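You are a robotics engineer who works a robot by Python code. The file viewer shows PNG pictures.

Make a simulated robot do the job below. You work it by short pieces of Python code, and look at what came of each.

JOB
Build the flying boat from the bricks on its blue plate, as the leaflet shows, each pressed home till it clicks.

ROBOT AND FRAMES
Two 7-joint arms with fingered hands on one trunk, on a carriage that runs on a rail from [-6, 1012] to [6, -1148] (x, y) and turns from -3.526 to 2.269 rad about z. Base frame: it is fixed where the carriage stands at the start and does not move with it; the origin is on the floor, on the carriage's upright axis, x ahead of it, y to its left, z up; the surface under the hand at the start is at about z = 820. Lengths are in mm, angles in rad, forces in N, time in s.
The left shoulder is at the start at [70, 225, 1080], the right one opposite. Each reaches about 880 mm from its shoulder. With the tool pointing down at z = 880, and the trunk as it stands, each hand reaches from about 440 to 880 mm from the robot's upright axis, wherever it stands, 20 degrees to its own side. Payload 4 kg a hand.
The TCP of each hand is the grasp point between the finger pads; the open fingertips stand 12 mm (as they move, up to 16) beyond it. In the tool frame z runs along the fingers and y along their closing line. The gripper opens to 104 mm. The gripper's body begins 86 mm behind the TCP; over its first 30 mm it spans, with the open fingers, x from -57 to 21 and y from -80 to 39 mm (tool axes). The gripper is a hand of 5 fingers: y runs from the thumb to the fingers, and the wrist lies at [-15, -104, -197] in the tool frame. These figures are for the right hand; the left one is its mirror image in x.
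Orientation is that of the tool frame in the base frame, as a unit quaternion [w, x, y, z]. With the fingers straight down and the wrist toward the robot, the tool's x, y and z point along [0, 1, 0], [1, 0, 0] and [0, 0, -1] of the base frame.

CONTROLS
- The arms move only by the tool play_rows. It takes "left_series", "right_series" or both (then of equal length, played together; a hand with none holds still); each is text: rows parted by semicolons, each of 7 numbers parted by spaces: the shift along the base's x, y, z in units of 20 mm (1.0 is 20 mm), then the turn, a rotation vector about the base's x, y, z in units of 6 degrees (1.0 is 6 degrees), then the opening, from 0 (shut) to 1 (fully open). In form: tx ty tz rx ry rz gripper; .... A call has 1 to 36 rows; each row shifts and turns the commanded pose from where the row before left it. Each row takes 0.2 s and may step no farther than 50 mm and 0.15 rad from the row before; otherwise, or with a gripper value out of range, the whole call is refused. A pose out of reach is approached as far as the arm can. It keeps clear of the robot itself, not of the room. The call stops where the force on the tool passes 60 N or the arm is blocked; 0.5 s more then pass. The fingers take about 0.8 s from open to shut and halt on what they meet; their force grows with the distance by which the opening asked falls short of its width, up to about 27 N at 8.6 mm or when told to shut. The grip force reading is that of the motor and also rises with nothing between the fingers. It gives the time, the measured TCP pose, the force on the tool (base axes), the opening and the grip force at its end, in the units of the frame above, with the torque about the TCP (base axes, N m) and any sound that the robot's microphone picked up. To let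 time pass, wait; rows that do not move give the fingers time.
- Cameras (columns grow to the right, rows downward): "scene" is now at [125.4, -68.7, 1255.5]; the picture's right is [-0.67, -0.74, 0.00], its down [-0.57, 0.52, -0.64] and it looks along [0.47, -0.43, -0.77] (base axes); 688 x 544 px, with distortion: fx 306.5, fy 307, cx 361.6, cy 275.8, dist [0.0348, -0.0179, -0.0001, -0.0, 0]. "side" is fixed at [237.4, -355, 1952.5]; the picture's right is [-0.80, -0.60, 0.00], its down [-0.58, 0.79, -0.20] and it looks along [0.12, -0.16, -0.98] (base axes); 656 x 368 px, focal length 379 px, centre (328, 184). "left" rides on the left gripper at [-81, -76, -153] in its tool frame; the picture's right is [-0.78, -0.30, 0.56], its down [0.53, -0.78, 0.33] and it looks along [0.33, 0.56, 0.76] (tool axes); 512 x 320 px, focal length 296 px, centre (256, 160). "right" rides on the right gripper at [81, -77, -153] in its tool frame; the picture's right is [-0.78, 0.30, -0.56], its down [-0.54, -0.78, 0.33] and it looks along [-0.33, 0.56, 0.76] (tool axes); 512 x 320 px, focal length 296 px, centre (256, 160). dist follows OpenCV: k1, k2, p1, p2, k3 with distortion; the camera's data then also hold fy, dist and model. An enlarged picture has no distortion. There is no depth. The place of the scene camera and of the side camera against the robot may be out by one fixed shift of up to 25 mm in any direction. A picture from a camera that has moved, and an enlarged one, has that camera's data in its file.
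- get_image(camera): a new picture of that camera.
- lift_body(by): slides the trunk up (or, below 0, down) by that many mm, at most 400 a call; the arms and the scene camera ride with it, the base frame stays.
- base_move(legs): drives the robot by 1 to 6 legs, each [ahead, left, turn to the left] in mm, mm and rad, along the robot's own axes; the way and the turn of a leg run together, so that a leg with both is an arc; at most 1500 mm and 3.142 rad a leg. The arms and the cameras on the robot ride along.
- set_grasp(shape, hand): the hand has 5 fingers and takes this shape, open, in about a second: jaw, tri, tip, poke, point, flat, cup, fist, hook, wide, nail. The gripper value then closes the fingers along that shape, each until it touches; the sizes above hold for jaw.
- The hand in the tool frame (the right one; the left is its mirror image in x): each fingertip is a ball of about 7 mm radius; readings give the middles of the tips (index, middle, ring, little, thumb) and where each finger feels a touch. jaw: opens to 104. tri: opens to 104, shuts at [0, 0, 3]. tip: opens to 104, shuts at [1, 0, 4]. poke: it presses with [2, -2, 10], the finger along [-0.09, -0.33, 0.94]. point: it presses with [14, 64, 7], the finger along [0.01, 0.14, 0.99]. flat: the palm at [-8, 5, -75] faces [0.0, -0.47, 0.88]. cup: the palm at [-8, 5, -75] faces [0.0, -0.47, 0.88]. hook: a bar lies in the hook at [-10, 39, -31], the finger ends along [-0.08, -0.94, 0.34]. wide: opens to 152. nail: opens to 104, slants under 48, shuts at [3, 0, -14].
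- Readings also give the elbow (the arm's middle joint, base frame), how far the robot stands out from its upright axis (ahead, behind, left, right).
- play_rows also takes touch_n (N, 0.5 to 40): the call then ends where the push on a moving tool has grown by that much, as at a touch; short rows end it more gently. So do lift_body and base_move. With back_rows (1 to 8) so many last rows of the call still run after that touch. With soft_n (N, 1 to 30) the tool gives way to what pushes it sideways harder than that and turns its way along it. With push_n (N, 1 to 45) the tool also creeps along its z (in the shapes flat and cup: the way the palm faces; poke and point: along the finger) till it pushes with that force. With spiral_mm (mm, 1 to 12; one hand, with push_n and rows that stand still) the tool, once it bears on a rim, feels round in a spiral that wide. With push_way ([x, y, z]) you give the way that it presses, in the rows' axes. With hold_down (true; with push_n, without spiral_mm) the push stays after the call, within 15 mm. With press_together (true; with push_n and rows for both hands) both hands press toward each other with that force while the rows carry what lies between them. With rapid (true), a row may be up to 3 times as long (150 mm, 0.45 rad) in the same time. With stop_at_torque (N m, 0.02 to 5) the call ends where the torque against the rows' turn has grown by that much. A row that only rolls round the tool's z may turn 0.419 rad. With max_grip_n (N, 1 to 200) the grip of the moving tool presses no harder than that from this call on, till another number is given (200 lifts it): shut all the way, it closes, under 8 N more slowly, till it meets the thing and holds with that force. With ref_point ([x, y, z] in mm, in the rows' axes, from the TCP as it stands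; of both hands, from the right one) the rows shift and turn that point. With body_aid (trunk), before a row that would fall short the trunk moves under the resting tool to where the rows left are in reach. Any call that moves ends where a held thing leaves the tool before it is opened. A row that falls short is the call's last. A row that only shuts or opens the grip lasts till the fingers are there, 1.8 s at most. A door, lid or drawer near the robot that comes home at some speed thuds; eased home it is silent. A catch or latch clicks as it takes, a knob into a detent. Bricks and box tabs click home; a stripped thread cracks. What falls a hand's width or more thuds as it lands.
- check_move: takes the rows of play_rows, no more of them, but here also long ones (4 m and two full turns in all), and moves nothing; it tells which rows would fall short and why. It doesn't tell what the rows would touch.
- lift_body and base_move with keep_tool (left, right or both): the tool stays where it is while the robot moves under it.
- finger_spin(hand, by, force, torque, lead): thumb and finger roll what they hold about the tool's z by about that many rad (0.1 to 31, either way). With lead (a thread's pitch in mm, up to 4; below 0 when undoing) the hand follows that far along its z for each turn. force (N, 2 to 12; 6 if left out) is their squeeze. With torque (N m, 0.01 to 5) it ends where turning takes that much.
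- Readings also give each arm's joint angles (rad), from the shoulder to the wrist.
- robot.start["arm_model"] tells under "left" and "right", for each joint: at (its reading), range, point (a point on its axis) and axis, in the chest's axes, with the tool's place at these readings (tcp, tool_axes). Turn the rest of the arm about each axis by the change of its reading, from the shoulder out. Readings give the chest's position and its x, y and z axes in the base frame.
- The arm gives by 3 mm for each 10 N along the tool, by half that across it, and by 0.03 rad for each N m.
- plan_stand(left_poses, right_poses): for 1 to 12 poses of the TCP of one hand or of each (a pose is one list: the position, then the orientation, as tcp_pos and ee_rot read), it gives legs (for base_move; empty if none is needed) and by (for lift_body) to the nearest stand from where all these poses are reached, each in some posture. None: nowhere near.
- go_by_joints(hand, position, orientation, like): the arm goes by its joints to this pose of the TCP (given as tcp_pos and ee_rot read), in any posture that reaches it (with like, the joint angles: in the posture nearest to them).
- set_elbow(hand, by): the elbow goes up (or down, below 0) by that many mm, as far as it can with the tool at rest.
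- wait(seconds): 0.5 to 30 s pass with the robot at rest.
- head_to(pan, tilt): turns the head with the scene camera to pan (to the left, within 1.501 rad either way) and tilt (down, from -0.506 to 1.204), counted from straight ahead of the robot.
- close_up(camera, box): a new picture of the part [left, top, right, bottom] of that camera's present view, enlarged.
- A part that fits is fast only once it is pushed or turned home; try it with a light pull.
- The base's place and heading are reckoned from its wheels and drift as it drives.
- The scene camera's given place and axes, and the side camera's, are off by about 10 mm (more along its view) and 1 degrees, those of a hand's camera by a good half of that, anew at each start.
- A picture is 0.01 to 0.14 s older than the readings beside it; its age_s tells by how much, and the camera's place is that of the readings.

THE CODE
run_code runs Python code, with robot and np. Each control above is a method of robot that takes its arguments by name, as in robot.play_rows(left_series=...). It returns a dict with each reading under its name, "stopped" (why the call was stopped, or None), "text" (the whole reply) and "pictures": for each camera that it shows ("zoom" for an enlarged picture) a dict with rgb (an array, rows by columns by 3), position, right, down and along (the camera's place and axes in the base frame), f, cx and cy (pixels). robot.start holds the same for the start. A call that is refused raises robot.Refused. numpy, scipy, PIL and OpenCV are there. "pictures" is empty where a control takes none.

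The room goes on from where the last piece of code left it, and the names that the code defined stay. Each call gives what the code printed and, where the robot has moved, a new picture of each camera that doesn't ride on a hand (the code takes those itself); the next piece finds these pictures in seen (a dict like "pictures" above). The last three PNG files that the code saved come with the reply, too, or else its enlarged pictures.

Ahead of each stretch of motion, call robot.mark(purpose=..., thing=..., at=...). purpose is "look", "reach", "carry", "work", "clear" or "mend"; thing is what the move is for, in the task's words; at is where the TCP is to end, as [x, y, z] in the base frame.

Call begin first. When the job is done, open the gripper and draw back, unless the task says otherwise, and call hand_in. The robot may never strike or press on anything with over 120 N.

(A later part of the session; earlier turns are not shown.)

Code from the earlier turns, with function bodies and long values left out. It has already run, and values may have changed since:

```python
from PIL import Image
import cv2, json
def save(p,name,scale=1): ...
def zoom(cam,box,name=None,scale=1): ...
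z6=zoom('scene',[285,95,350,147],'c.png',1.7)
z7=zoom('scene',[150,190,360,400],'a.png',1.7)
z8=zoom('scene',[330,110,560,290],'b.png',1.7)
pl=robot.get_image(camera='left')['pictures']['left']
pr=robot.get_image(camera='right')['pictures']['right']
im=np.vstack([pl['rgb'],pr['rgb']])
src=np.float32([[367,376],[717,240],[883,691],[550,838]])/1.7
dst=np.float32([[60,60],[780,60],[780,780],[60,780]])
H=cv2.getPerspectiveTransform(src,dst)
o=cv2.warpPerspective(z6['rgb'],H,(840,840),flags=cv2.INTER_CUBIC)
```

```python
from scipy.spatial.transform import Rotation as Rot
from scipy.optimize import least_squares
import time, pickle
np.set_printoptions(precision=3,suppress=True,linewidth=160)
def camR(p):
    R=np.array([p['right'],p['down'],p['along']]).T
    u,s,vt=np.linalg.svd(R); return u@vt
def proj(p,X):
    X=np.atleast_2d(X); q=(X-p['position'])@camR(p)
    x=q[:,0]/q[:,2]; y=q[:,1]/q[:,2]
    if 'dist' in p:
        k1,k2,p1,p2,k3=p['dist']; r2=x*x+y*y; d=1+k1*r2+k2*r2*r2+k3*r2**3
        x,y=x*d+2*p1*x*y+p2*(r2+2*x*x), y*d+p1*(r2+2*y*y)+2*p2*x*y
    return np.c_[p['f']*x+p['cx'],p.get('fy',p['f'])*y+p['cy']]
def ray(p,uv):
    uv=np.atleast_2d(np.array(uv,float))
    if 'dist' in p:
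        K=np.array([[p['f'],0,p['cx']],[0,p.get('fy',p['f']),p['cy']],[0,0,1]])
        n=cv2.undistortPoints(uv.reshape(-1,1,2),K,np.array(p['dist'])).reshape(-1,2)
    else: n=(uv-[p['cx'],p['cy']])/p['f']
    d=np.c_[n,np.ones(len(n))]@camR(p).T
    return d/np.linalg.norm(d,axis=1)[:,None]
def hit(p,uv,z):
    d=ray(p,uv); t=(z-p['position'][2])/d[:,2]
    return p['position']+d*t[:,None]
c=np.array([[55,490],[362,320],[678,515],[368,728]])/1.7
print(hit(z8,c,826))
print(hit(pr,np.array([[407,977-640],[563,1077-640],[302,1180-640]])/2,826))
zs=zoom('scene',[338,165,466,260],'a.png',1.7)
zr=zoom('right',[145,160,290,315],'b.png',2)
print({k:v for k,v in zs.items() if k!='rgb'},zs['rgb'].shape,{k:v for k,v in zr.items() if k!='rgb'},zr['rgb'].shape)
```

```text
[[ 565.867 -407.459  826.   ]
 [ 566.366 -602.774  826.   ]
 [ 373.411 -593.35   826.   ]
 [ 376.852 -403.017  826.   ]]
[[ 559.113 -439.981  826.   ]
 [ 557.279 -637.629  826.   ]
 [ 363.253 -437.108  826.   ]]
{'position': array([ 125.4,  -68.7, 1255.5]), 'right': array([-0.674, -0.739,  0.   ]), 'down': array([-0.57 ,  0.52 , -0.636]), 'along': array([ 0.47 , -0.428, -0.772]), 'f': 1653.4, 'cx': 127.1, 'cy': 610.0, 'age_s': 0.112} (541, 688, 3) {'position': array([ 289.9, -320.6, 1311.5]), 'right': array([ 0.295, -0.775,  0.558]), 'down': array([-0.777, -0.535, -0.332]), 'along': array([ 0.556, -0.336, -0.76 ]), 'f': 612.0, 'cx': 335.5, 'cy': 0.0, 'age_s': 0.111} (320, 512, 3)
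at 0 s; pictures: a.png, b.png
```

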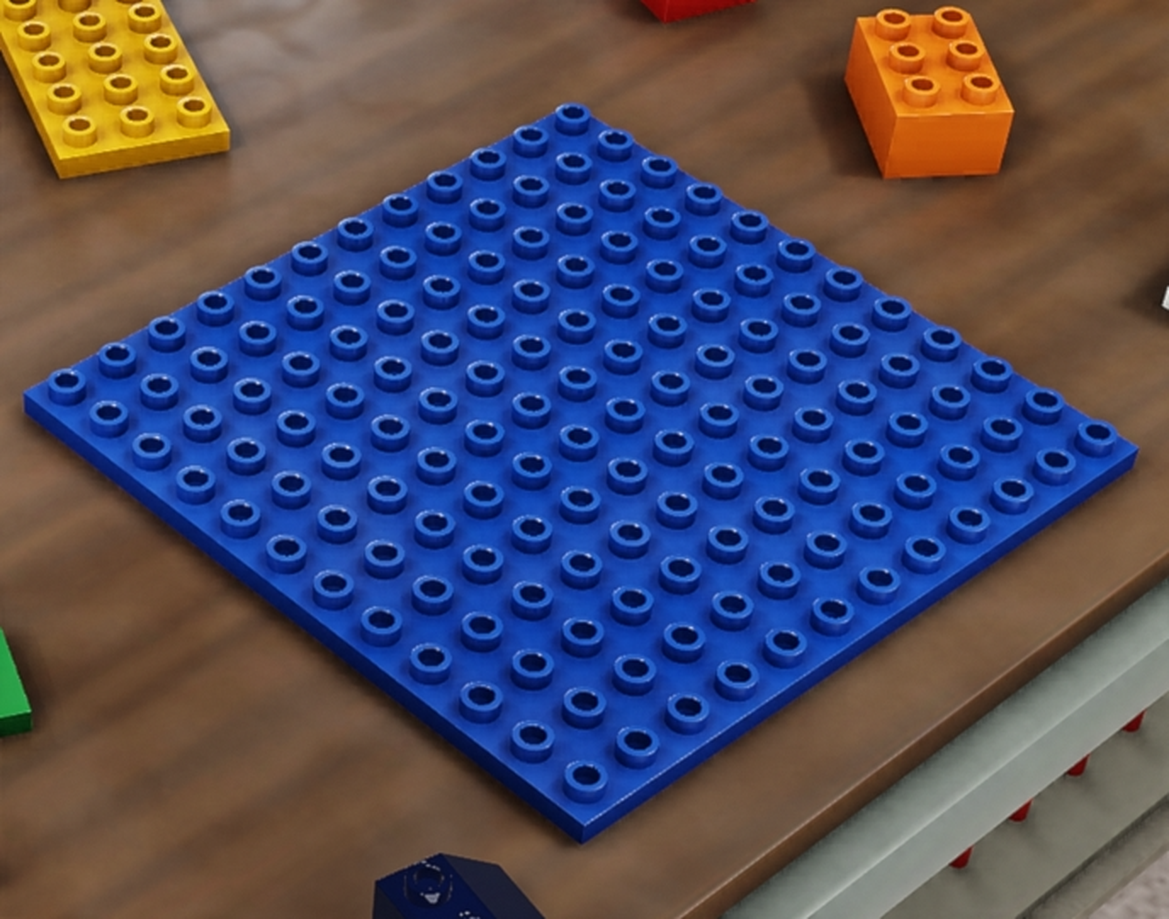

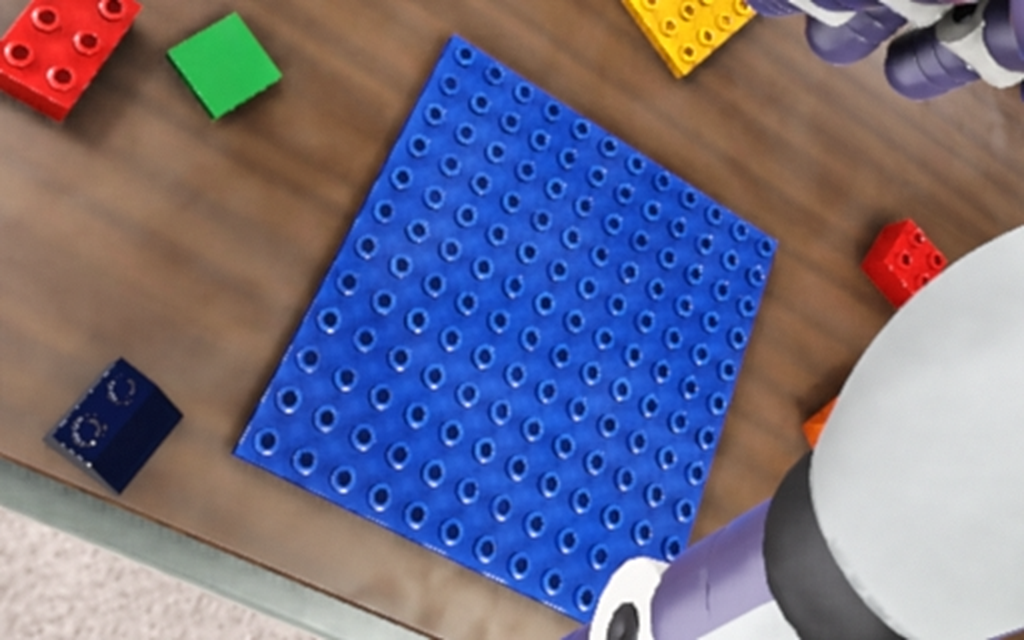

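```python
lib=r'''
import numpy as np, cv2
from PIL import Image
from scipy.spatial.transform import Rotation as Rot
from scipy.optimize import least_squares, minimize
from scipy.ndimage import map_coordinates, gaussian_filter
G=dict(P=16.0,H=19.2,T=6.4,sh=4.5,ro=4.7,ri=3.0,gap=0.1,lip=6.4)
def T4(R=np.eye(3),t=(0,0,0)):
    M=np.eye(4); M[:3,:3]=R; M[:3,3]=t; return M
def Rz(a): return Rot.from_rotvec([0,0,a]).as_matrix()
def xyzw(x,y,z,a): return T4(Rz(a),(x,y,z))
def dT(v): return T4(Rot.from_rotvec(v[3:6]).as_matrix(),v[:3])
def ap(M,X): return np.asarray(X)@M[:3,:3].T+M[:3,3]
inv=np.linalg.inv
def yaw(M): return np.arctan2(M[1,0],M[0,0])
def desc(M):
    R=M[:3,:3]; a=yaw(M); z=R[:,2]
    return 'pos %s yaw %.2f tilt(zx,zy) %.2f %.2f'%(np.round(M[:3,3],2),np.degrees(a),np.degrees(z[0]),np.degrees(z[1]))
def camT(p):
    R=np.array([p['right'],p['down'],p['along']]).T
    u,s,vt=np.linalg.svd(R); return T4(u@vt,p['position'])
def pj(p,C,X):
    q=(np.atleast_2d(X)-C[:3,3])@C[:3,:3]
    x=q[:,0]/q[:,2]; y=q[:,1]/q[:,2]
    if 'dist' in p:
        k1,k2,p1,p2,k3=p['dist']; r2=x*x+y*y; d=1+k1*r2+k2*r2*r2+k3*r2**3
        x,y=x*d+2*p1*x*y+p2*(r2+2*x*x), y*d+p1*(r2+2*y*y)+2*p2*x*y
    return np.c_[p['f']*x+p['cx'],p.get('fy',p['f'])*y+p['cy']]
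# a part: nx, ny studs; kind brick/plate/tile/slope (slope falls toward +x); origin at the middle of its bottom
def geom(spec):
    nx,ny,kind=spec; P=G['P']; a=nx*P/2-G['gap']; b=ny*P/2-G['gap']
    h=G['H'] if kind in('brick','slope') else G['T']
    if kind=='slope': prof=[(-a,0),(a,0),(a,G['lip']),(0,h),(-a,h)]
    else: prof=[(-a,0),(a,0),(a,h),(-a,h)]
    st=[]
    if kind!='tile':
        for i in range(1 if kind=='slope' else nx):
            for j in range(ny): st.append(((i-(nx-1)/2)*P,(j-(ny-1)/2)*P))
    return a,b,h,prof,st
def planes(spec):
    a,b,h,prof,st=geom(spec); N=[(0,1,0),(0,-1,0)]; D=[b,b]
    for k in range(len(prof)):
        p0=np.array(prof[k],float); p1=np.array(prof[(k+1)%len(prof)],float); e=p1-p0
        n=np.array([e[1],-e[0]])/np.linalg.norm(e); N.append((n[0],0,n[1])); D.append(n@p0)
    return np.array(N,float),np.array(D)
def samples(spec,step=1.5,nc=20,inner=True,outer=True,box=True):
    a,b,h,prof,st=geom(spec); X=[];Tn=[];K=[]
    def seg(p0,p1):
        p0=np.array(p0,float);p1=np.array(p1,float);L=np.linalg.norm(p1-p0); n=max(2,int(L/step))
        for s in (np.arange(n)+.5)/n:
            if min(s,1-s)*L<0.8: continue
            X.append(p0+s*(p1-p0));Tn.append((p1-p0)/L);K.append(0 if max(p0[2],p1[2])>0 else 3)
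    if box:
        for k in range(len(prof)):
            x0,z0=prof[k];x1,z1=prof[(k+1)%len(prof)]
            seg((x0,-b,z0),(x0,b,z0)); seg((x0,b,z0),(x1,b,z1)); seg((x0,-b,z0),(x1,-b,z1))
    for (x,y) in st:
        for t in np.arange(nc)*2*np.pi/nc:
            c,s=np.cos(t),np.sin(t)
            if outer: X.append((x+G['ro']*c,y+G['ro']*s,h+G['sh']));Tn.append((-s,c,0));K.append(1)
            if inner: X.append((x+G['ri']*c,y+G['ri']*s,h+G['sh']));Tn.append((-s,c,0));K.append(2)
    return np.array(X,float),np.array(Tn,float),np.array(K)
def blocked(spec,M,Xw,eye,shrink=0.25,studs=True):
    Mi=inv(M); X=ap(Mi,Xw); e=ap(Mi,eye); d=e-X; L=np.linalg.norm(d,axis=1); d=d/L[:,None]
    N,D=planes(spec); num=(D-shrink)[None]-X@N.T; den=d@N.T
    with np.errstate(divide='ignore',invalid='ignore'): t=num/den
    t1=np.where(den>1e-9,t,np.inf).min(1); t0=np.where(den<-1e-9,t,-np.inf).max(1)
    par=((np.abs(den)<=1e-9)&(num<0)).any(1)
    out=(np.maximum(t0,0)<t1)&~par
    a,b,h,prof,st=geom(spec)
    if studs and st:
        st=np.array(st); dz=np.where(np.abs(d[:,2])<1e-6,1e-6,d[:,2])
        ta=np.maximum((h-X[:,2])/dz,0); tb=(h+G['sh']-0.15-X[:,2])/dz; ok=np.where(tb>ta)[0]
        if len(ok):
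            A=X[ok,:2]+d[ok,:2]*ta[ok,None]; B=X[ok,:2]+d[ok,:2]*tb[ok,None]; AB=B-A
            s=np.clip(((st[None]-A[:,None])*AB[:,None]).sum(2)/((AB**2).sum(1)[:,None]+1e-9),0,1)
            dist=np.linalg.norm(A[:,None]+s[...,None]*AB[:,None]-st[None],axis=2).min(1)
            out[ok]|=dist<G['ro']+0.2
    return out
def capsule_block(caps,Xw,eye):
    out=np.zeros(len(Xw),bool); d=eye-Xw; L=np.linalg.norm(d,axis=1); d=d/L[:,None]
    for c,r in caps:
        t=np.clip(((c-Xw)*d).sum(1),0,L); out|=np.linalg.norm(Xw+d*t[:,None]-c,axis=1)<r
    return out
def vis(spec,M,p,C,others=(),caps=(),**kw):
    X,Tn,K=samples(spec,**kw); Xw=ap(M,X); eye=C[:3,3]
    ok=~blocked(spec,M,Xw,eye)
    for s2,M2 in others:
        if ok.any(): ok[ok]&=~blocked(s2,M2,Xw[ok],eye,shrink=0.05)
    if len(caps): ok&=~capsule_block(caps,Xw,eye)
    uv=pj(p,C,Xw); h,w=p['rgb'].shape[:2]
    ok&=(uv[:,0]>4)&(uv[:,0]<w-4)&(uv[:,1]>4)&(uv[:,1]<h-4)&(((Xw-eye)@C[:3,2])>0)
    if 'mask' in p:
        ii=np.clip(uv[:,1].astype(int),0,h-1); jj=np.clip(uv[:,0].astype(int),0,w-1); ok&=p['mask'][ii,jj]
    return X[ok],Tn[ok],K[ok]
def smooth(p,sig):
    c=p.setdefault('_s',{})
    if sig not in c: c[sig]=cv2.GaussianBlur(np.sqrt(p['rgb'].astype(np.float32)/255+0.004)*255,(0,0),sig)
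    return c[sig]
def samp(I,uv):
    sh=uv.shape[:-1]; u=uv.reshape(-1,2)
    return np.stack([map_coordinates(I[...,c],[u[:,1]-.5,u[:,0]-.5],order=1,mode='nearest') for c in range(3)],-1).reshape(*sh,3)
def normals(p,C,M,X,Tn):
    uv=pj(p,C,ap(M,X)); t=pj(p,C,ap(M,X+Tn*0.05))-uv; t/=np.linalg.norm(t,axis=1)[:,None]+1e-12
    return uv,np.c_[-t[:,1],t[:,0]]
def escore(p,C,M,X,Tn,sig,sat=10):
    uv,n=normals(p,C,M,X,Tn); I=smooth(p,sig); h=max(0.7,sig*0.8)
    g=np.linalg.norm(samp(I,uv+n*h)-samp(I,uv-n*h),axis=1)
    return np.log1p(g/sat)
def search(p,C,M,X,Tn,R,sig=0.8,gmin=2.0):
    uv,n=normals(p,C,M,X,Tn); s=np.arange(-R-1,R+1.01,0.25)
    v=samp(smooth(p,sig),uv[:,None]+n[:,None]*s[None,:,None])
    g=np.linalg.norm(v[:,4:]-v[:,:-4],axis=2); s=s[2:-2]
    pk=np.zeros_like(g,bool); pk[:,1:-1]=(g[:,1:-1]>=g[:,:-2])&(g[:,1:-1]>g[:,2:])
    w=np.where(pk,np.sqrt(g)*np.exp(-.5*(s/(R*.7))**2),0); k=w.argmax(1); i=np.arange(len(k)); gk=g[i,k]
    ok=(w[i,k]>0)&(gk>gmin); k=np.clip(k,1,len(s)-2); a,b,c=g[i,k-1],g[i,k],g[i,k+1]
    off=s[k]+0.25*np.clip(0.5*(a-c)/np.minimum(a-2*b+c,-1e-6),-.5,.5)
    return uv+n*off[:,None],n,np.where(ok,np.sqrt(np.minimum(gk,20)/20),0)
def draw(p,C,items,scale=2,others=(),caps=(),crop=None,col=(255,0,255)):
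    im=cv2.resize(np.asarray(p['rgb']),None,fx=scale,fy=scale,interpolation=cv2.INTER_CUBIC)
    for k,(spec,M) in enumerate(items):
        oth=list(others)+[it for j,it in enumerate(items) if j!=k]
        X,Tn,K=vis(spec,M,p,C,oth,caps)
        if len(X)==0: continue
        for u,v in pj(p,C,ap(M,X))*scale: cv2.circle(im,(int((u-.5)*16),int((v-.5)*16)),14,col,-1,cv2.LINE_AA,4)
    return im
def fitgen(obs,x0,Rs=(5,3,2,1.5,1.5),prior=None,fs=0.5,verbose=False):
    """obs(x)-> list of (p,C,spec,M,others,caps,kw); fits x by edges"""
    x=np.array(x0,float)
    for R in Rs:
        cor=[]
        for (p,C,spec,M,oth,caps,kw) in obs(x):
            X,Tn,K=vis(spec,M,p,C,oth,caps,**kw)
            if len(X)==0: cor.append(None); continue
            q,n,w=search(p,C,M,X,Tn,R*p.get('rs',1),sig=max(0.8,R*p.get('rs',1)/4)); w=w*np.where(K==3,0.6,1)*p.get('w',1)
            cor.append((X,q,n,w))
        def res(x,pr=True):
            o=[]
            for ob,c in zip(obs(x),cor):
                if c is None: continue
                X,q,n,w=c; o.append(((pj(ob[0],ob[1],ap(ob[3],X))-q)*n).sum(1)*w/ob[0].get('rs',1))
            if prior is not None and pr: o.append(prior(x))
            return np.concatenate(o)
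        s=least_squares(res,x,loss='soft_l1' if R>2 else 'cauchy',f_scale=max(fs,R/4),x_scale='jac',max_nfev=20); x=s.x
    r=res(x,False); J=s.jac
    try: sd=np.sqrt(np.diag(np.linalg.inv(J.T@J)))
    except Exception: sd=None
    return x,dict(n=len(r),med=float(np.median(np.abs(r[r!=0]))),inl=float(np.mean((np.abs(r)<0.6)&(r!=0))),sd=sd)
'''
open('lib.py','w').write(lib); exec(lib)
PL=(12,12,'plate')
# plate frame: x=u (toward -y of base), y=v (toward +x)
def pnp(p,X,uv,M0):
    C=camT(p)
    s=least_squares(lambda x:(pj(p,C,ap(M0@dT(x),X))-uv).ravel(),np.zeros(6)); return M0@dT(s.x),np.abs(s.fun).max()
M0=xyzw(461,-533,820,-np.pi/2)
Xs=np.array([[-88,-88,10.9],[88,-88,10.9],[88,88,10.9],[-88,88,10.9]])
Ms,e=pnp(zs,Xs,np.array([[585,776],[1097,431],[573,112],[66,380]])/1.7,M0); print(desc(Ms),e)
x,info=fitgen(lambda x:[(zs,camT(zs),PL,Ms@dT(x),(),(),dict(outer=False,box=False))],np.zeros(6),Rs=(2,1.5,1.5)); Ms=Ms@dT(x); print(desc(Ms),info)
Image.fromarray(draw(zs,camT(zs),[(PL,Ms)],scale=3)[700:1500,700:1900]).save('a.png')
Mr,e=pnp(zr,Xs,np.array([[267,440],[652,628],[765,245],[464,54]])/2,M0); print(desc(Mr),e)
```

```text
pos [ 473.36 -504.37  816.87] yaw -91.30 tilt(zx,zy) -0.81 0.19 0.23163602500696356
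pos [ 472.95 -504.33  816.9 ] yaw -91.26 tilt(zx,zy) -0.77 0.06 {'n': 2880, 'med': 0.4910556834724758, 'inl': 0.6652777777777777, 'sd': array([0.215, 0.176, 0.214, 0.001, 0.001, 0.   ])}
pos [ 455.12 -530.08  833.67] yaw -91.05 tilt(zx,zy) 0.57 1.07 0.21009786286748522
at 0 s; pictures: a.png
```

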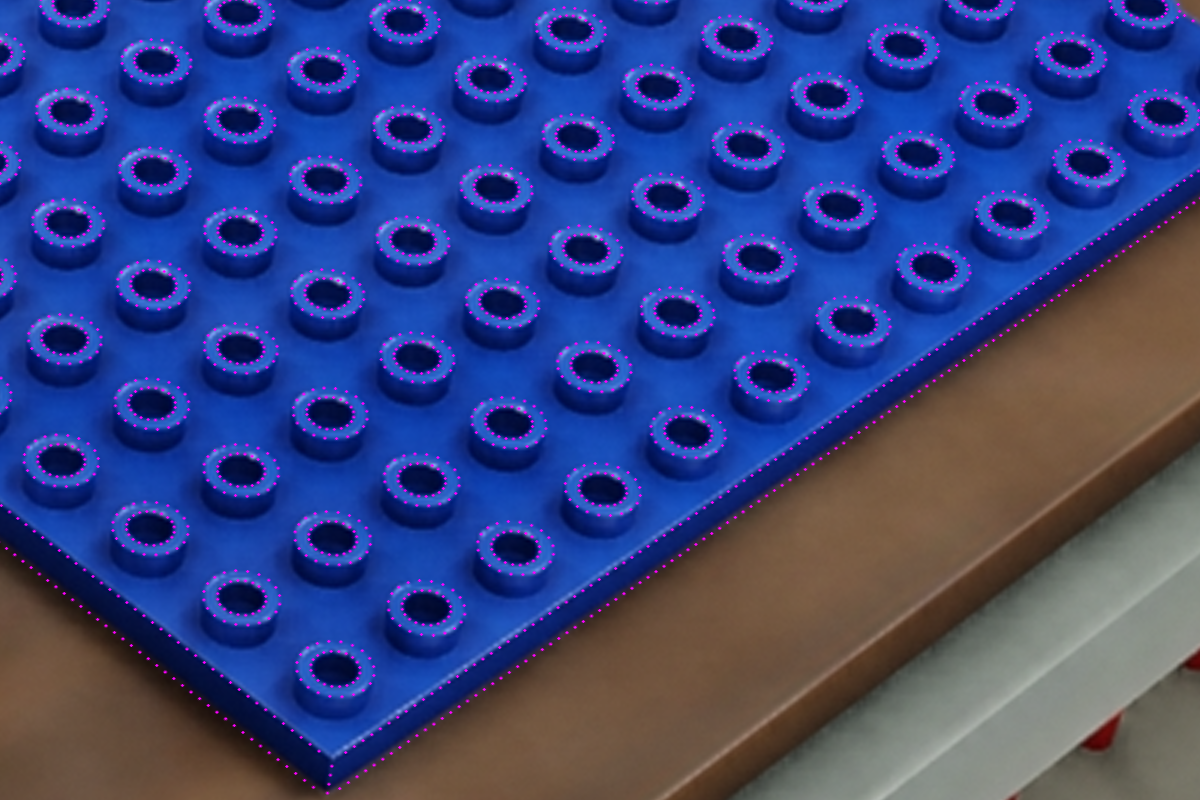

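```python
G['ri']=2.8
x,info=fitgen(lambda x:[(zs,camT(zs),PL,Ms@dT(x),(),(),dict(box=False))],np.zeros(6),Rs=(1.5,1.5)); Ms=Ms@dT(x); print(desc(Ms),info)
Cs=inv(Ms)@camT(zs)   # scene camera in the plate frame
def hitC(p,C,uv,z):
    uv=np.atleast_2d(np.array(uv,float))
    if 'dist' in p:
        K=np.array([[p['f'],0,p['cx']],[0,p.get('fy',p['f']),p['cy']],[0,0,1]])
        n=cv2.undistortPoints(uv.reshape(-1,1,2),K,np.array(p['dist'])).reshape(-1,2)
    else: n=(uv-[p['cx'],p['cy']])/p['f']
    d=np.c_[n,np.ones(len(n))]@C[:3,:3].T; return C[:3,3]+d*((z-C[2,3])/d[:,2])[:,None]
S0=robot.start['pictures']['scene']
SPEC=dict(w24=(4,2,'brick'),w26=(6,2,'brick'),wsl=(2,2,'slope'),orA=(3,2,'brick'),orB=(3,2,'brick'),grA=(2,2,'brick'),grB=(2,2,'brick'),r23=(3,2,'brick'),
 r22=(2,2,'brick'),bsl=(2,2,'slope'),y26=(6,2,'plate'),yA=(6,3,'plate'),yB=(6,3,'plate'),rt=(2,2,'tile'),gt=(2,2,'tile'),rp=(3,2,'plate'),rsl=(2,2,'slope'),bkA=(2,2,'brick'),bkB=(2,2,'brick'))
picks=dict(w24=(z7,[(229,181),(329,194),(310,220),(209,206)]),yA=(z7,[(459,282),(630,205),(660,246),(488,327)]),rt=(z7,[(469,408),(543,424),(505,485),(429,470)]),
 grA=(z7,[(716,394),(752,407),(730,437),(694,425)]),r23=(z7,[(848,236),(892,274),(861,294),(816,253)]),gt=(z7,[(877,184),(944,174),(960,219),(892,229)]),
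 rp=(z7,[(250,607),(338,606),(324,646),(235,646)]),orA=(z7,[(507,741),(593,767),(570,812),(482,788)]),yB=(z8,[(104,237),(149,323),(85,334),(43,246)]),
 r22=(z8,[(406,209),(434,202),(450,218),(423,225)]),orB=(z8,[(573,272),(590,312),(556,313),(541,273)]),y26=(z8,[(661,204),(809,201),(819,219),(669,221)]),
 w26=(z8,[(729,394),(821,322),(854,335),(760,408)]),grB=(z8,[(1037,217),(1060,209),(1085,224),(1062,232)]))
B={}
for k,(p,uv) in picks.items():
    a,b,h,_,st=geom(SPEC[k]); X=hitC(p,Cs,np.array(uv)/1.7,h+(G['sh'] if st else 0)); d=X[1]-X[0]+X[2]-X[3]
    B[k]=xyzw(*X.mean(0)[:2],0,np.arctan2(d[1],d[0]))
def slope_init(p,C,s0,s1,low):
    X=hitC(p,C,[s0,s1],23.7); L=hitC(p,C,[low],6)[0]; d=X[1]-X[0]; n=np.array([-d[1],d[0],0]);n/=np.linalg.norm(n)
    if n@(L-X.mean(0))<0:n=-n
    c=X.mean(0)+8*n; return xyzw(c[0],c[1],0,np.arctan2(n[1],n[0]))
B['rsl']=slope_init(z7,Cs,np.array((574,119))/1.7,np.array((570,141))/1.7,np.array((527,165))/1.7)
B['bsl']=slope_init(z8,Cs,np.array((281,753))/1.7,np.array((305,781))/1.7,np.array((355,785))/1.7)
B['wsl']=xyzw(*hitC(S0,Cs,[(293,179)],10)[0,:2],0,0)
B['bkA']=xyzw(*hitC(z8,Cs,[(660/1.7,103/1.7)],19.2)[0,:2],0,0); B['bkB']=xyzw(*hitC(z8,Cs,[(869/1.7,138/1.7)],19.2)[0,:2],0,0)
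ZS={}
for k in SPEC:
    u,v=pj(S0,Cs,B[k][:3,3]+[0,0,8])[0]; ZS[k]=zoom('scene',[u-57,v-45,u+57,v+45])
def tile(ims,nc,name):
    h=max(i.shape[0] for i in ims); w=max(i.shape[1] for i in ims); nr=(len(ims)+nc-1)//nc
    o=np.zeros((nr*h,nc*w,3),np.uint8)
    for k,i in enumerate(ims): o[(k//nc)*h:(k//nc)*h+i.shape[0],(k%nc)*w:(k%nc)*w+i.shape[1]]=i
    Image.fromarray(o).save(name)
def cropc(im,c,w,h):
    x0=int(np.clip(c[0]-w/2,0,max(0,im.shape[1]-w))); y0=int(np.clip(c[1]-h/2,0,max(0,im.shape[0]-h))); return im[y0:y0+h,x0:x0+w].copy()
ims=[]
for k in ['wsl','bkA','bkB','bsl','rsl','grB']:
    im=draw(ZS[k],Cs,[],scale=2.5); c=pj(ZS[k],Cs,B[k][:3,3]+[0,0,8])[0]*2.5
    im=cropc(im,c,420,420)
    if k[0]=='b': im=(255*(im/255.)**0.5).astype(np.uint8)
    ims.append(im); print(k,c)
tile(ims,3,'a.png')
```

```text
pos [ 472.78 -504.09  817.07] yaw -91.27 tilt(zx,zy) -0.77 0.08 {'n': 5760, 'med': 0.20259349766705806, 'inl': 0.9402777777777778, 'sd': array([0.09 , 0.073, 0.089, 0.   , 0.   , 0.   ])}
wsl [859.033 674.363]
bkA [861.48  674.299]
bkB [862.112 674.605]
bsl [860.84  676.681]
rsl [854.254 676.411]
grB [863.147 676.519]
at 0 s; pictures: a.png
```

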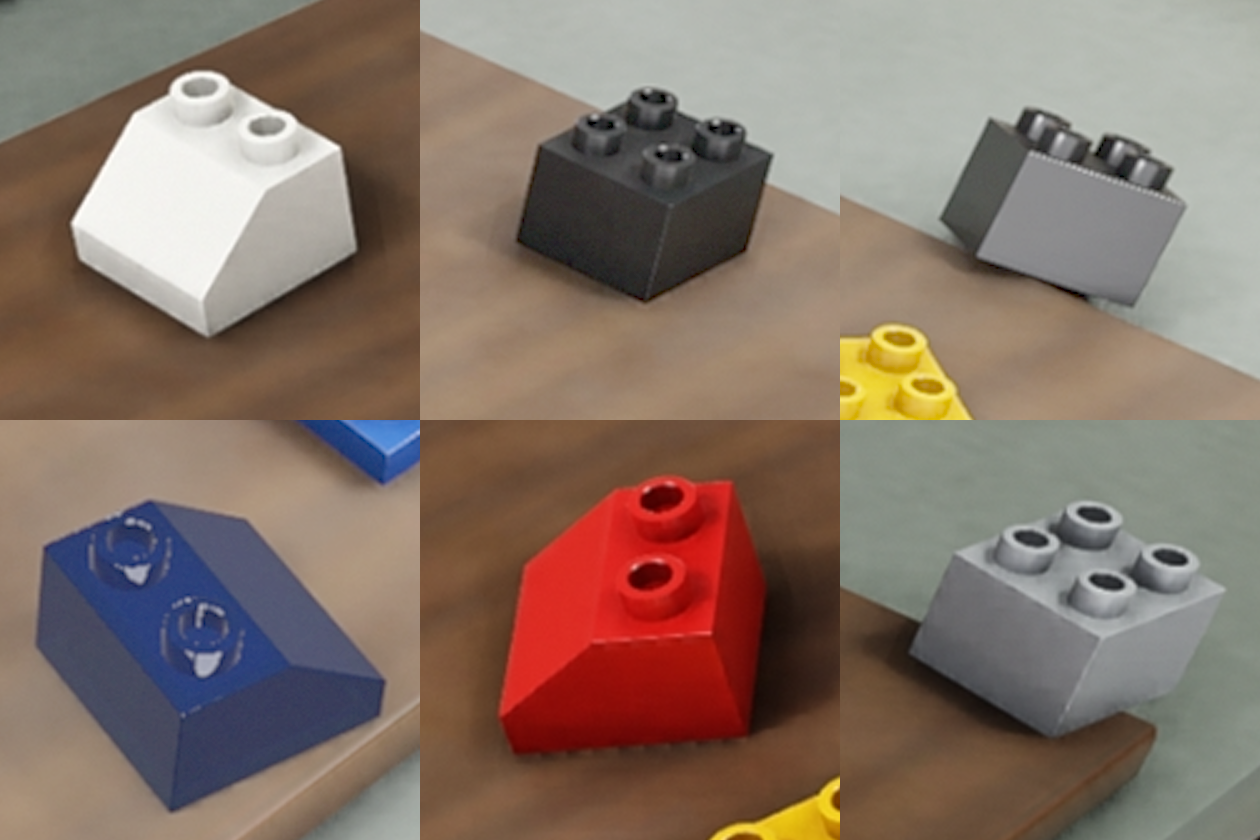

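```python
def px(k,c,uv,off): return (np.array(uv,float)-off-210+c)/2.5
B['wsl']=slope_init(ZS['wsl'],Cs,px('wsl',np.array([859,674.4]),(199,85),(0,0)),px('wsl',np.array([859,674.4]),(268,124),(0,0)),px('wsl',np.array([859,674.4]),(140,265),(0,0)))
X=hitC(ZS['bkA'],Cs,px('',np.array([861.5,674.3]),[(600,124),(652,98),(720,129),(668,156)],(420,0)),23.7); d=X[1]-X[0]+X[2]-X[3]; B['bkA']=xyzw(*X.mean(0)[:2],0,np.arctan2(d[1],d[0]))
flat=[k for k in SPEC if k not in('bkB','rp','orA')]
for k in flat:
    x,info=fitgen(lambda x:[(ZS[k],Cs,SPEC[k],B[k]@xyzw(x[0],x[1],0,x[2]),(),(),{})],np.zeros(3),Rs=(4,3,2,1.5)); B[k]=B[k]@xyzw(x[0],x[1],0,x[2]); 
    x,i2=fitgen(lambda x:[(ZS[k],Cs,SPEC[k],B[k]@dT(x),(),(),{})],np.zeros(6),Rs=(2,1.5,1.5))
    print(k,desc(B[k]),'%.2f %.2f'%(info['med'],info['inl']),'| 6dof',x[:3],np.degrees(x[3:]),'%.2f'%i2['inl'])
ims=[]
for k in flat:
    im=draw(ZS[k],Cs,[(SPEC[k],B[k])],scale=2); c=pj(ZS[k],Cs,B[k][:3,3]+[0,0,8])[0]*2
    ims.append(cropc(im,c,400,340))
tile(ims[:9],3,'a.png'); tile(ims[9:],3,'b.png')
```

```text
w24 pos [-398.16  203.85    0.  ] yaw -51.77 tilt(zx,zy) 0.00 0.00 0.36 0.73 | 6dof [-4.232  3.673 -4.073] [0.388 0.437 0.347] 0.86
w26 pos [202.41 -73.44   0.  ] yaw 3.49 tilt(zx,zy) 0.00 0.00 0.24 0.89 | 6dof [ 4.445  1.681 -2.842] [ 0.277 -0.225 -0.135] 0.93
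wsl pos [-123.78  243.26    0.  ] yaw -172.92 tilt(zx,zy) 0.00 0.00 0.40 0.75 | 6dof [-4.128 -6.596 -4.93 ] [-0.553 -1.088  0.993] 0.88
orB pos [169.05  32.39   0.  ] yaw -126.53 tilt(zx,zy) 0.00 0.00 0.27 0.86 | 6dof [-6.108  2.318 -3.794] [0.235 0.329 0.186] 0.92
grA pos [-311.03  -30.29    0.  ] yaw -64.16 tilt(zx,zy) 0.00 0.00 0.38 0.69 | 6dof [-2.527  2.656 -4.132] [ 0.679  0.541 -0.073] 0.90
grB pos [413.01 -90.18   0.  ] yaw -10.93 tilt(zx,zy) 0.00 0.00 0.38 0.75 | 6dof [12.188  6.565 -6.61 ] [ 0.261 -0.154  0.003] 0.88
r23 pos [-224.69    2.48    0.  ] yaw -89.79 tilt(zx,zy) 0.00 0.00 0.33 0.75 | 6dof [-4.198  2.478 -4.728] [0.532 0.577 0.113] 0.91
r22 pos [172.09 123.55   0.  ] yaw -17.37 tilt(zx,zy) 0.00 0.00 0.37 0.71 | 6dof [ 7.178 10.526 -6.929] [ 0.459 -0.272  0.318] 0.86
bsl pos [-136.09 -104.28    0.  ] yaw -10.86 tilt(zx,zy) 0.00 0.00 0.36 0.65 | 6dof [ 3.053  3.614 -5.28 ] [-0.083 -0.772 -0.203] 0.76
y26 pos [317.03  33.56   0.  ] yaw -37.78 tilt(zx,zy) 0.00 0.00 0.24 0.82 | 6dof [ 1.94   4.091 -2.327] [ 0.083 -0.336 -0.496] 0.84
yA pos [-315.91   97.53    0.  ] yaw -4.35 tilt(zx,zy) 0.00 0.00 0.23 0.81 | 6dof [ 0.059  0.275 -0.255] [ 0.046 -0.096 -0.075] 0.81
yB pos [ 14.33 200.06   0.  ] yaw -114.04 tilt(zx,zy) 0.00 0.00 0.21 0.88 | 6dof [-2.581  0.678 -1.628] [0.053 0.092 0.031] 0.88
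rt pos [-386.44   31.33    0.  ] yaw -54.81 tilt(zx,zy) 0.00 0.00 0.29 0.68 | 6dof [-4.38   4.048 -6.732] [ 1.039  0.433 -0.38 ] 0.96
gt pos [-171.02   29.15    0.  ] yaw -24.51 tilt(zx,zy) 0.00 0.00 0.28 0.72 | 6dof [ 0.509  3.283 -3.138] [ 0.364  0.026 -0.023] 0.77
rsl pos [-280.42  163.61    0.  ] yaw 145.99 tilt(zx,zy) 0.00 0.00 0.36 0.70 | 6dof [ 2.031 -6.085 -4.752] [-0.688 -1.006 -0.199] 0.91
bkA pos [366.15 124.89   0.  ] yaw 0.82 tilt(zx,zy) 0.00 0.00 0.46 0.63 | 6dof [15.648  9.005 -8.26 ] [ 0.147 -0.241 -0.751] 0.74
at 0 s; pictures: a.png, b.png
```

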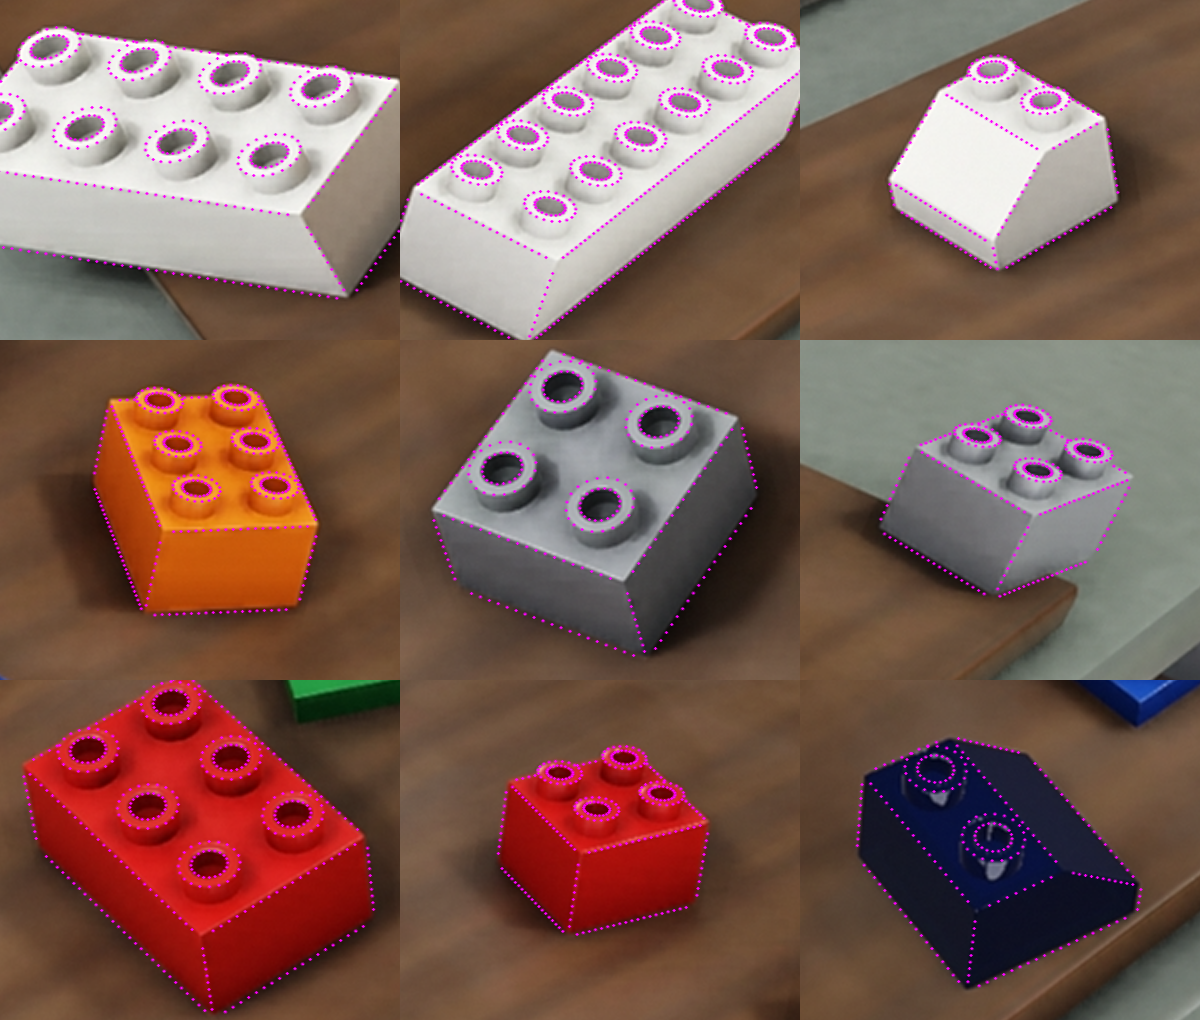

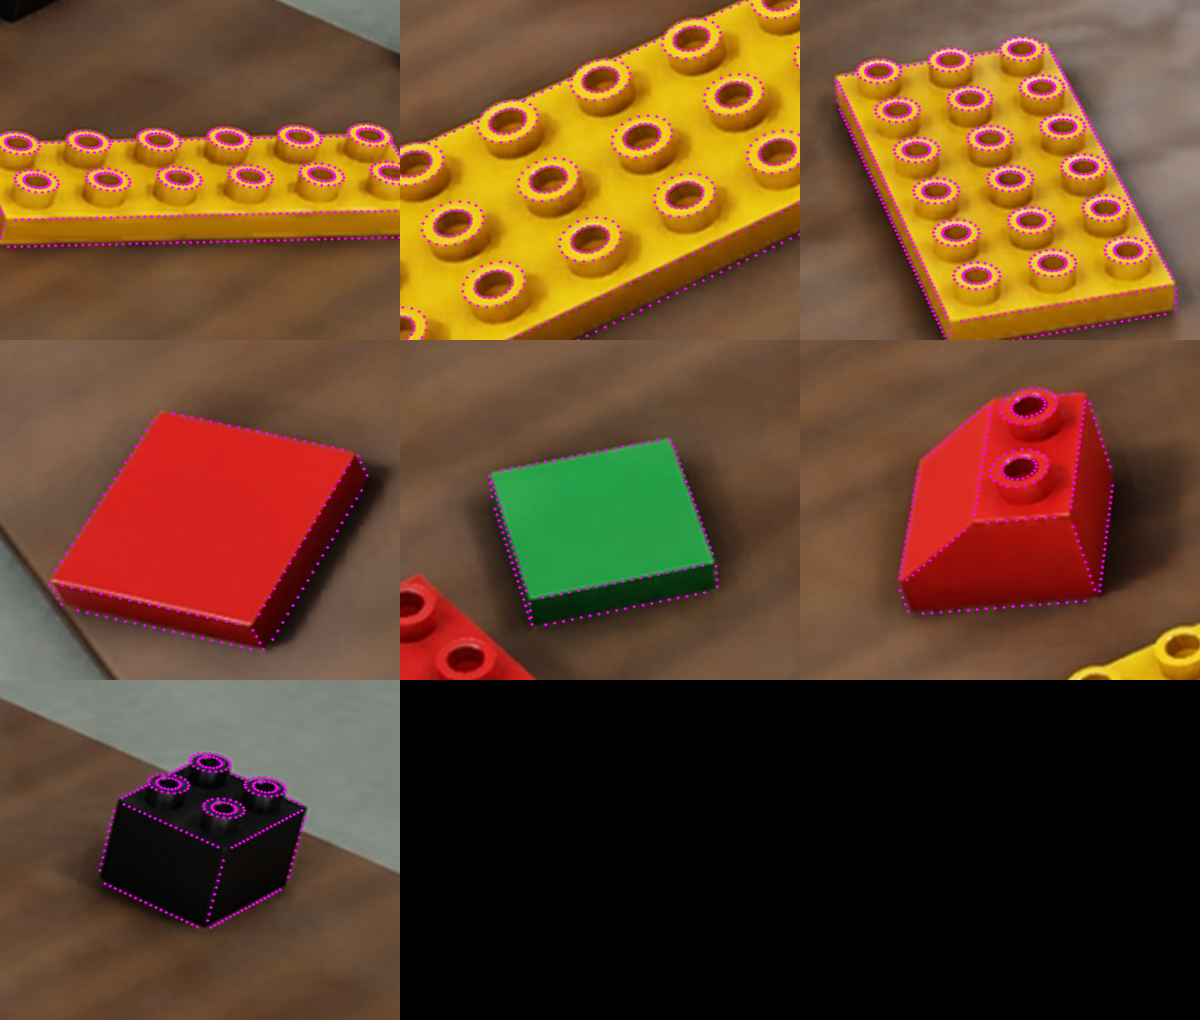

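```python
def geofit(items,keys,iters=3):
    # items: list of [p,C,spec,M,dofs]
    for it in range(iters):
        rows=[];n0=len(keys);tot=n0+sum(len(i[4]) for i in items);col=n0;cols=[]
        for p,C,spec,M,dofs in items:
            X0,Tn0,K0=samples(spec); dX=[]
            for k in keys:
                G[k]+=1e-5; X1=samples(spec)[0]; G[k]-=1e-5
                dX.append((X1-X0)/1e-5 if X1.shape==X0.shape else 0*X0)
            Xv,Tn,K=vis(spec,M,p,C); idx=[np.argmin(np.abs(X0-x).sum(1)) for x in Xv]
            q,n,w=search(p,C,M,Xv,Tn,2); f=lambda M,X:((pj(p,C,ap(M,X))-q)*n).sum(1)
            r=f(M,Xv); J=np.zeros((len(r),tot))
            for j in range(n0): J[:,j]=(f(M,Xv+dX[j][idx]*1e-3)-r)/1e-3
            for j,d in enumerate(dofs):
                e=np.zeros(6);e[d]=1e-4; J[:,col+j]=(f(M@dT(e),Xv)-r)/1e-4
            cols.append(col); col+=len(dofs); w=w/np.sqrt(1+(r/0.7)**2)*np.where(K==0,1.5,1); rows.append((J*w[:,None],r*w))
        J=np.vstack([a for a,b in rows]); r=np.concatenate([b for a,b in rows]); dx=-np.linalg.solve(J.T@J+1e-3*np.eye(tot),J.T@r)
        for j,k in enumerate(keys): G[k]+=dx[j]
        for i,c in zip(items,cols):
            e=np.zeros(6); e[i[4]]=dx[c:c+len(i[4])]; i[3]=i[3]@dT(e)
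        print({k:round(G[k],2) for k in keys},np.median(np.abs(r)))
items=[[ZS[k],Cs,SPEC[k],B[k],[0,1,5]] for k in flat]
geofit(items,['H','T','sh','ro','ri','gap','lip'],4)
for k,i in zip(flat,items): B[k]=i[3]
for k in flat:
    x,i2=fitgen(lambda x:[(ZS[k],Cs,SPEC[k],B[k]@dT(x),(),(),{})],np.zeros(6),Rs=(2,1.5,1.5))
    print(k,desc(B[k]),'| 6dof',x[:3],np.degrees(x[3:]),'%.2f'%i2['inl'])
```

```text
{'H': np.float64(19.2), 'T': np.float64(6.5), 'sh': np.float64(4.25), 'ro': np.float64(4.68), 'ri': np.float64(2.8), 'gap': np.float64(0.18), 'lip': np.float64(6.79)} 0.2923335025307048
{'H': np.float64(19.2), 'T': np.float64(6.32), 'sh': np.float64(4.19), 'ro': np.float64(4.67), 'ri': np.float64(2.8), 'gap': np.float64(0.19), 'lip': np.float64(6.88)} 0.24155883498219247
{'H': np.float64(19.2), 'T': np.float64(6.13), 'sh': np.float64(4.17), 'ro': np.float64(4.67), 'ri': np.float64(2.8), 'gap': np.float64(0.19), 'lip': np.float64(6.89)} 0.23545792233873117
{'H': np.float64(19.2), 'T': np.float64(6.07), 'sh': np.float64(4.16), 'ro': np.float64(4.66), 'ri': np.float64(2.8), 'gap': np.float64(0.19), 'lip': np.float64(6.89)} 0.22765096798179074
w24 pos [-398.17  204.2     0.  ] yaw -51.75 tilt(zx,zy) 0.00 0.00 | 6dof [-1.065  0.948 -1.026] [0.234 0.155 0.089] 0.91
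w26 pos [202.88 -73.3    0.  ] yaw 3.46 tilt(zx,zy) 0.00 0.00 | 6dof [ 0.234  0.12  -0.15 ] [ 0.173 -0.062 -0.018] 0.94
wsl pos [-123.7   243.41    0.  ] yaw -172.25 tilt(zx,zy) 0.00 0.00 | 6dof [-0.659 -1.075 -0.785] [-0.308 -0.14   0.176] 0.95
orB pos [169.4   32.67   0.  ] yaw -126.47 tilt(zx,zy) 0.00 0.00 | 6dof [-1.417  0.542 -0.835] [0.157 0.246 0.101] 0.94
grA pos [-310.96  -30.13    0.  ] yaw -64.19 tilt(zx,zy) 0.00 0.00 | 6dof [-0.903  0.964 -1.449] [ 0.359  0.29  -0.036] 0.94
grB pos [413.48 -90.07   0.  ] yaw -10.98 tilt(zx,zy) 0.00 0.00 | 6dof [ 4.656  2.566 -2.489] [ 0.334 -0.237  0.209] 0.90
r23 pos [-224.58    2.71    0.  ] yaw -89.84 tilt(zx,zy) 0.00 0.00 | 6dof [-1.608  0.98  -1.759] [0.412 0.31  0.09 ] 0.94
r22 pos [172.41 123.78   0.  ] yaw -17.67 tilt(zx,zy) 0.00 0.00 | 6dof [ 3.004  4.522 -2.89 ] [ 0.231 -0.254  0.274] 0.84
bsl pos [-136.21 -104.28    0.  ] yaw -10.80 tilt(zx,zy) 0.00 0.00 | 6dof [ 2.521  2.972 -4.437] [-0.644 -0.545 -0.527] 0.79
y26 pos [318.    34.07   0.  ] yaw -37.81 tilt(zx,zy) 0.00 0.00 | 6dof [-0.727 -1.534  0.941] [ 0.295 -0.049 -0.012] 0.93
yA pos [-315.76   98.19    0.  ] yaw -4.33 tilt(zx,zy) 0.00 0.00 | 6dof [-0.072 -0.507  0.505] [ 0.098 -0.065 -0.058] 0.90
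yB pos [ 14.91 200.88   0.  ] yaw -114.05 tilt(zx,zy) 0.00 0.00 | 6dof [ 1.433 -0.367  0.924] [ 0.002 -0.006 -0.006] 0.93
rt pos [-386.33   31.54    0.  ] yaw -54.88 tilt(zx,zy) 0.00 0.00 | 6dof [-1.592  1.485 -2.416] [ 0.803  0.165 -0.267] 0.99
gt pos [-170.87   29.42    0.  ] yaw -24.54 tilt(zx,zy) 0.00 0.00 | 6dof [-0.053 -0.143  0.188] [0.345 0.117 0.089] 0.82
rsl pos [-280.27  163.72    0.  ] yaw 146.08 tilt(zx,zy) 0.00 0.00 | 6dof [ 0.95  -3.074 -2.363] [-0.48  -0.335 -0.09 ] 0.94
bkA pos [366.52 125.03   0.  ] yaw 0.84 tilt(zx,zy) 0.00 0.00 | 6dof [ 8.804  5.092 -4.696] [ 0.178 -0.015 -0.382] 0.78
at 0 s; pictures: none, as the robot has not moved
```

```python
G.update(T=6.2,sh=4.2,ro=4.67,gap=0.2,lip=6.85)
def Q2T(pos,q): return T4(Rot.from_quat([q[1],q[2],q[3],q[0]]).as_matrix(),pos)
def T2Q(M):
    q=Rot.from_matrix(M[:3,:3]).as_quat(); return [float(q[3]),float(q[0]),float(q[1]),float(q[2])]
def tcp(r,h): return Q2T(r[h+'_tcp_pos'],r[h+'_ee_rot'])
st=robot.start
print(repr(st['right_tcp_pos']),repr(st['right_ee_rot']))
SIZE=dict(scene=(688,544),side=(656,368),left=(512,320),right=(512,320))
def zoom_at(cam,pfull,C,Xw,z=6):
    W,Hh=SIZE[cam]; u,v=pj(pfull,C,Xw)[0]; w=W/z/2; h=Hh/z/2
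    u=np.clip(u,w,W-w); v=np.clip(v,h,Hh-h)
    return zoom(cam,[float(u-w),float(v-h),float(u+w),float(v+h)])
x,info=fitgen(lambda x:[(zr,camT(zr),PL,Mr@dT(x),(),(),dict(box=False))],np.zeros(6),Rs=(1.5,1.5)); Mr=Mr@dT(x); print(desc(Mr),info)
Cr=inv(Mr)@camT(zr)
ZR={k:zoom_at('right',pr,Cr,B[k][:3,3]+[0,0,8],z=5) for k in ['w24','yA','rsl','grA','r23','gt','wsl','bsl']}
zr2=[zoom_at('right',pr,Cr,np.array(X),z=4) for X in [(-50,-50,6),(-50,50,6),(50,0,6)]]
def obsR(x): return [(ZR[k],Cr@dT(x),SPEC[k],B[k],(),(),{}) for k in ZR]+[(p,Cr@dT(x),PL,np.eye(4),(),(),dict(box=False,nc=10)) for p in zr2]
x,info=fitgen(obsR,np.zeros(6),Rs=(4,3,2,1.5)); Cr=Cr@dT(x); print(x,info); Mr=camT(zr)@inv(Cr); print('plate by right cam',desc(Mr))
# left camera by hand picks
Xl=np.array([ap(B['yA'],[-40,16,10.4]),ap(B['yA'],[40,16,10.4]),ap(B['yA'],[40,-16,10.4]),ap(B['yA'],[-40,-16,10.4]),ap(B['grA'],[0,0,23.4]),ap(B['rt'],[0,0,6.2]),ap(B['w24'],[0,0,23.4]),ap(B['wsl'],[-8,0,23.4])])
uv=np.array([(756,356),(870,304),(895,342),(776,393),(961,524),(779,485),(652,291),(971,30)])/2
Ml,e=pnp(pl,Xl,uv,Mr); print(desc(Ml),e); Cl=inv(Ml)@camT(pl)
ZL={k:zoom_at('left',pl,Cl,B[k][:3,3]+[0,0,8],z=4) for k in ['w24','yA','rsl','grA','rt','wsl','rp']}
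x,info=fitgen(lambda x:[(ZL[k],Cl@dT(x),SPEC[k],B[k],(),(),{}) for k in ZL if k!='rp'],np.zeros(6),Rs=(6,4,3,2,1.5)); Cl=Cl@dT(x); Ml=camT(pl)@inv(Cl); print('plate by left cam',desc(Ml),info)
ims=[draw(ZL[k],Cl,[(SPEC[k],B[k])],scale=1) for k in ZL]; tile(ims,3,'a.png')
ims=[draw(ZR[k],Cr,[(SPEC[k],B[k])],scale=1) for k in ZR]; tile(ims,3,'b.png')
```

```text
[364.9, -402.2, 1158.3] [0.001, 0.707, 0.707, 0.0]
pos [ 455.03 -530.74  833.61] yaw -91.09 tilt(zx,zy) -0.12 0.63 {'n': 5744, 'med': 0.3423187843547882, 'inl': 0.7559192200557103, 'sd': array([0.104, 0.089, 0.229, 0.001, 0.001, 0.   ])}
[ 2.184  1.294 -0.564  0.002 -0.003  0.002] {'n': 7782, 'med': 0.2551012677044704, 'inl': 0.8066049858648162, 'sd': array([0.148, 0.12 , 0.052, 0.   , 0.   , 0.   ])}
plate by right cam pos [ 455.17 -530.87  833.22] yaw -91.12 tilt(zx,zy) -0.07 0.90
pos [ 455.87 -511.67  838.77] yaw -90.48 tilt(zx,zy) 1.89 0.19 0.8918064654035334
plate by left cam pos [ 455.71 -510.56  830.47] yaw -90.62 tilt(zx,zy) 0.02 -0.38 {'n': 2369, 'med': 0.26749711809365057, 'inl': 0.7914731954411144, 'sd': array([0.363, 0.375, 0.144, 0.001, 0.001, 0.   ])}
at 0 s; pictures: a.png, b.png
```

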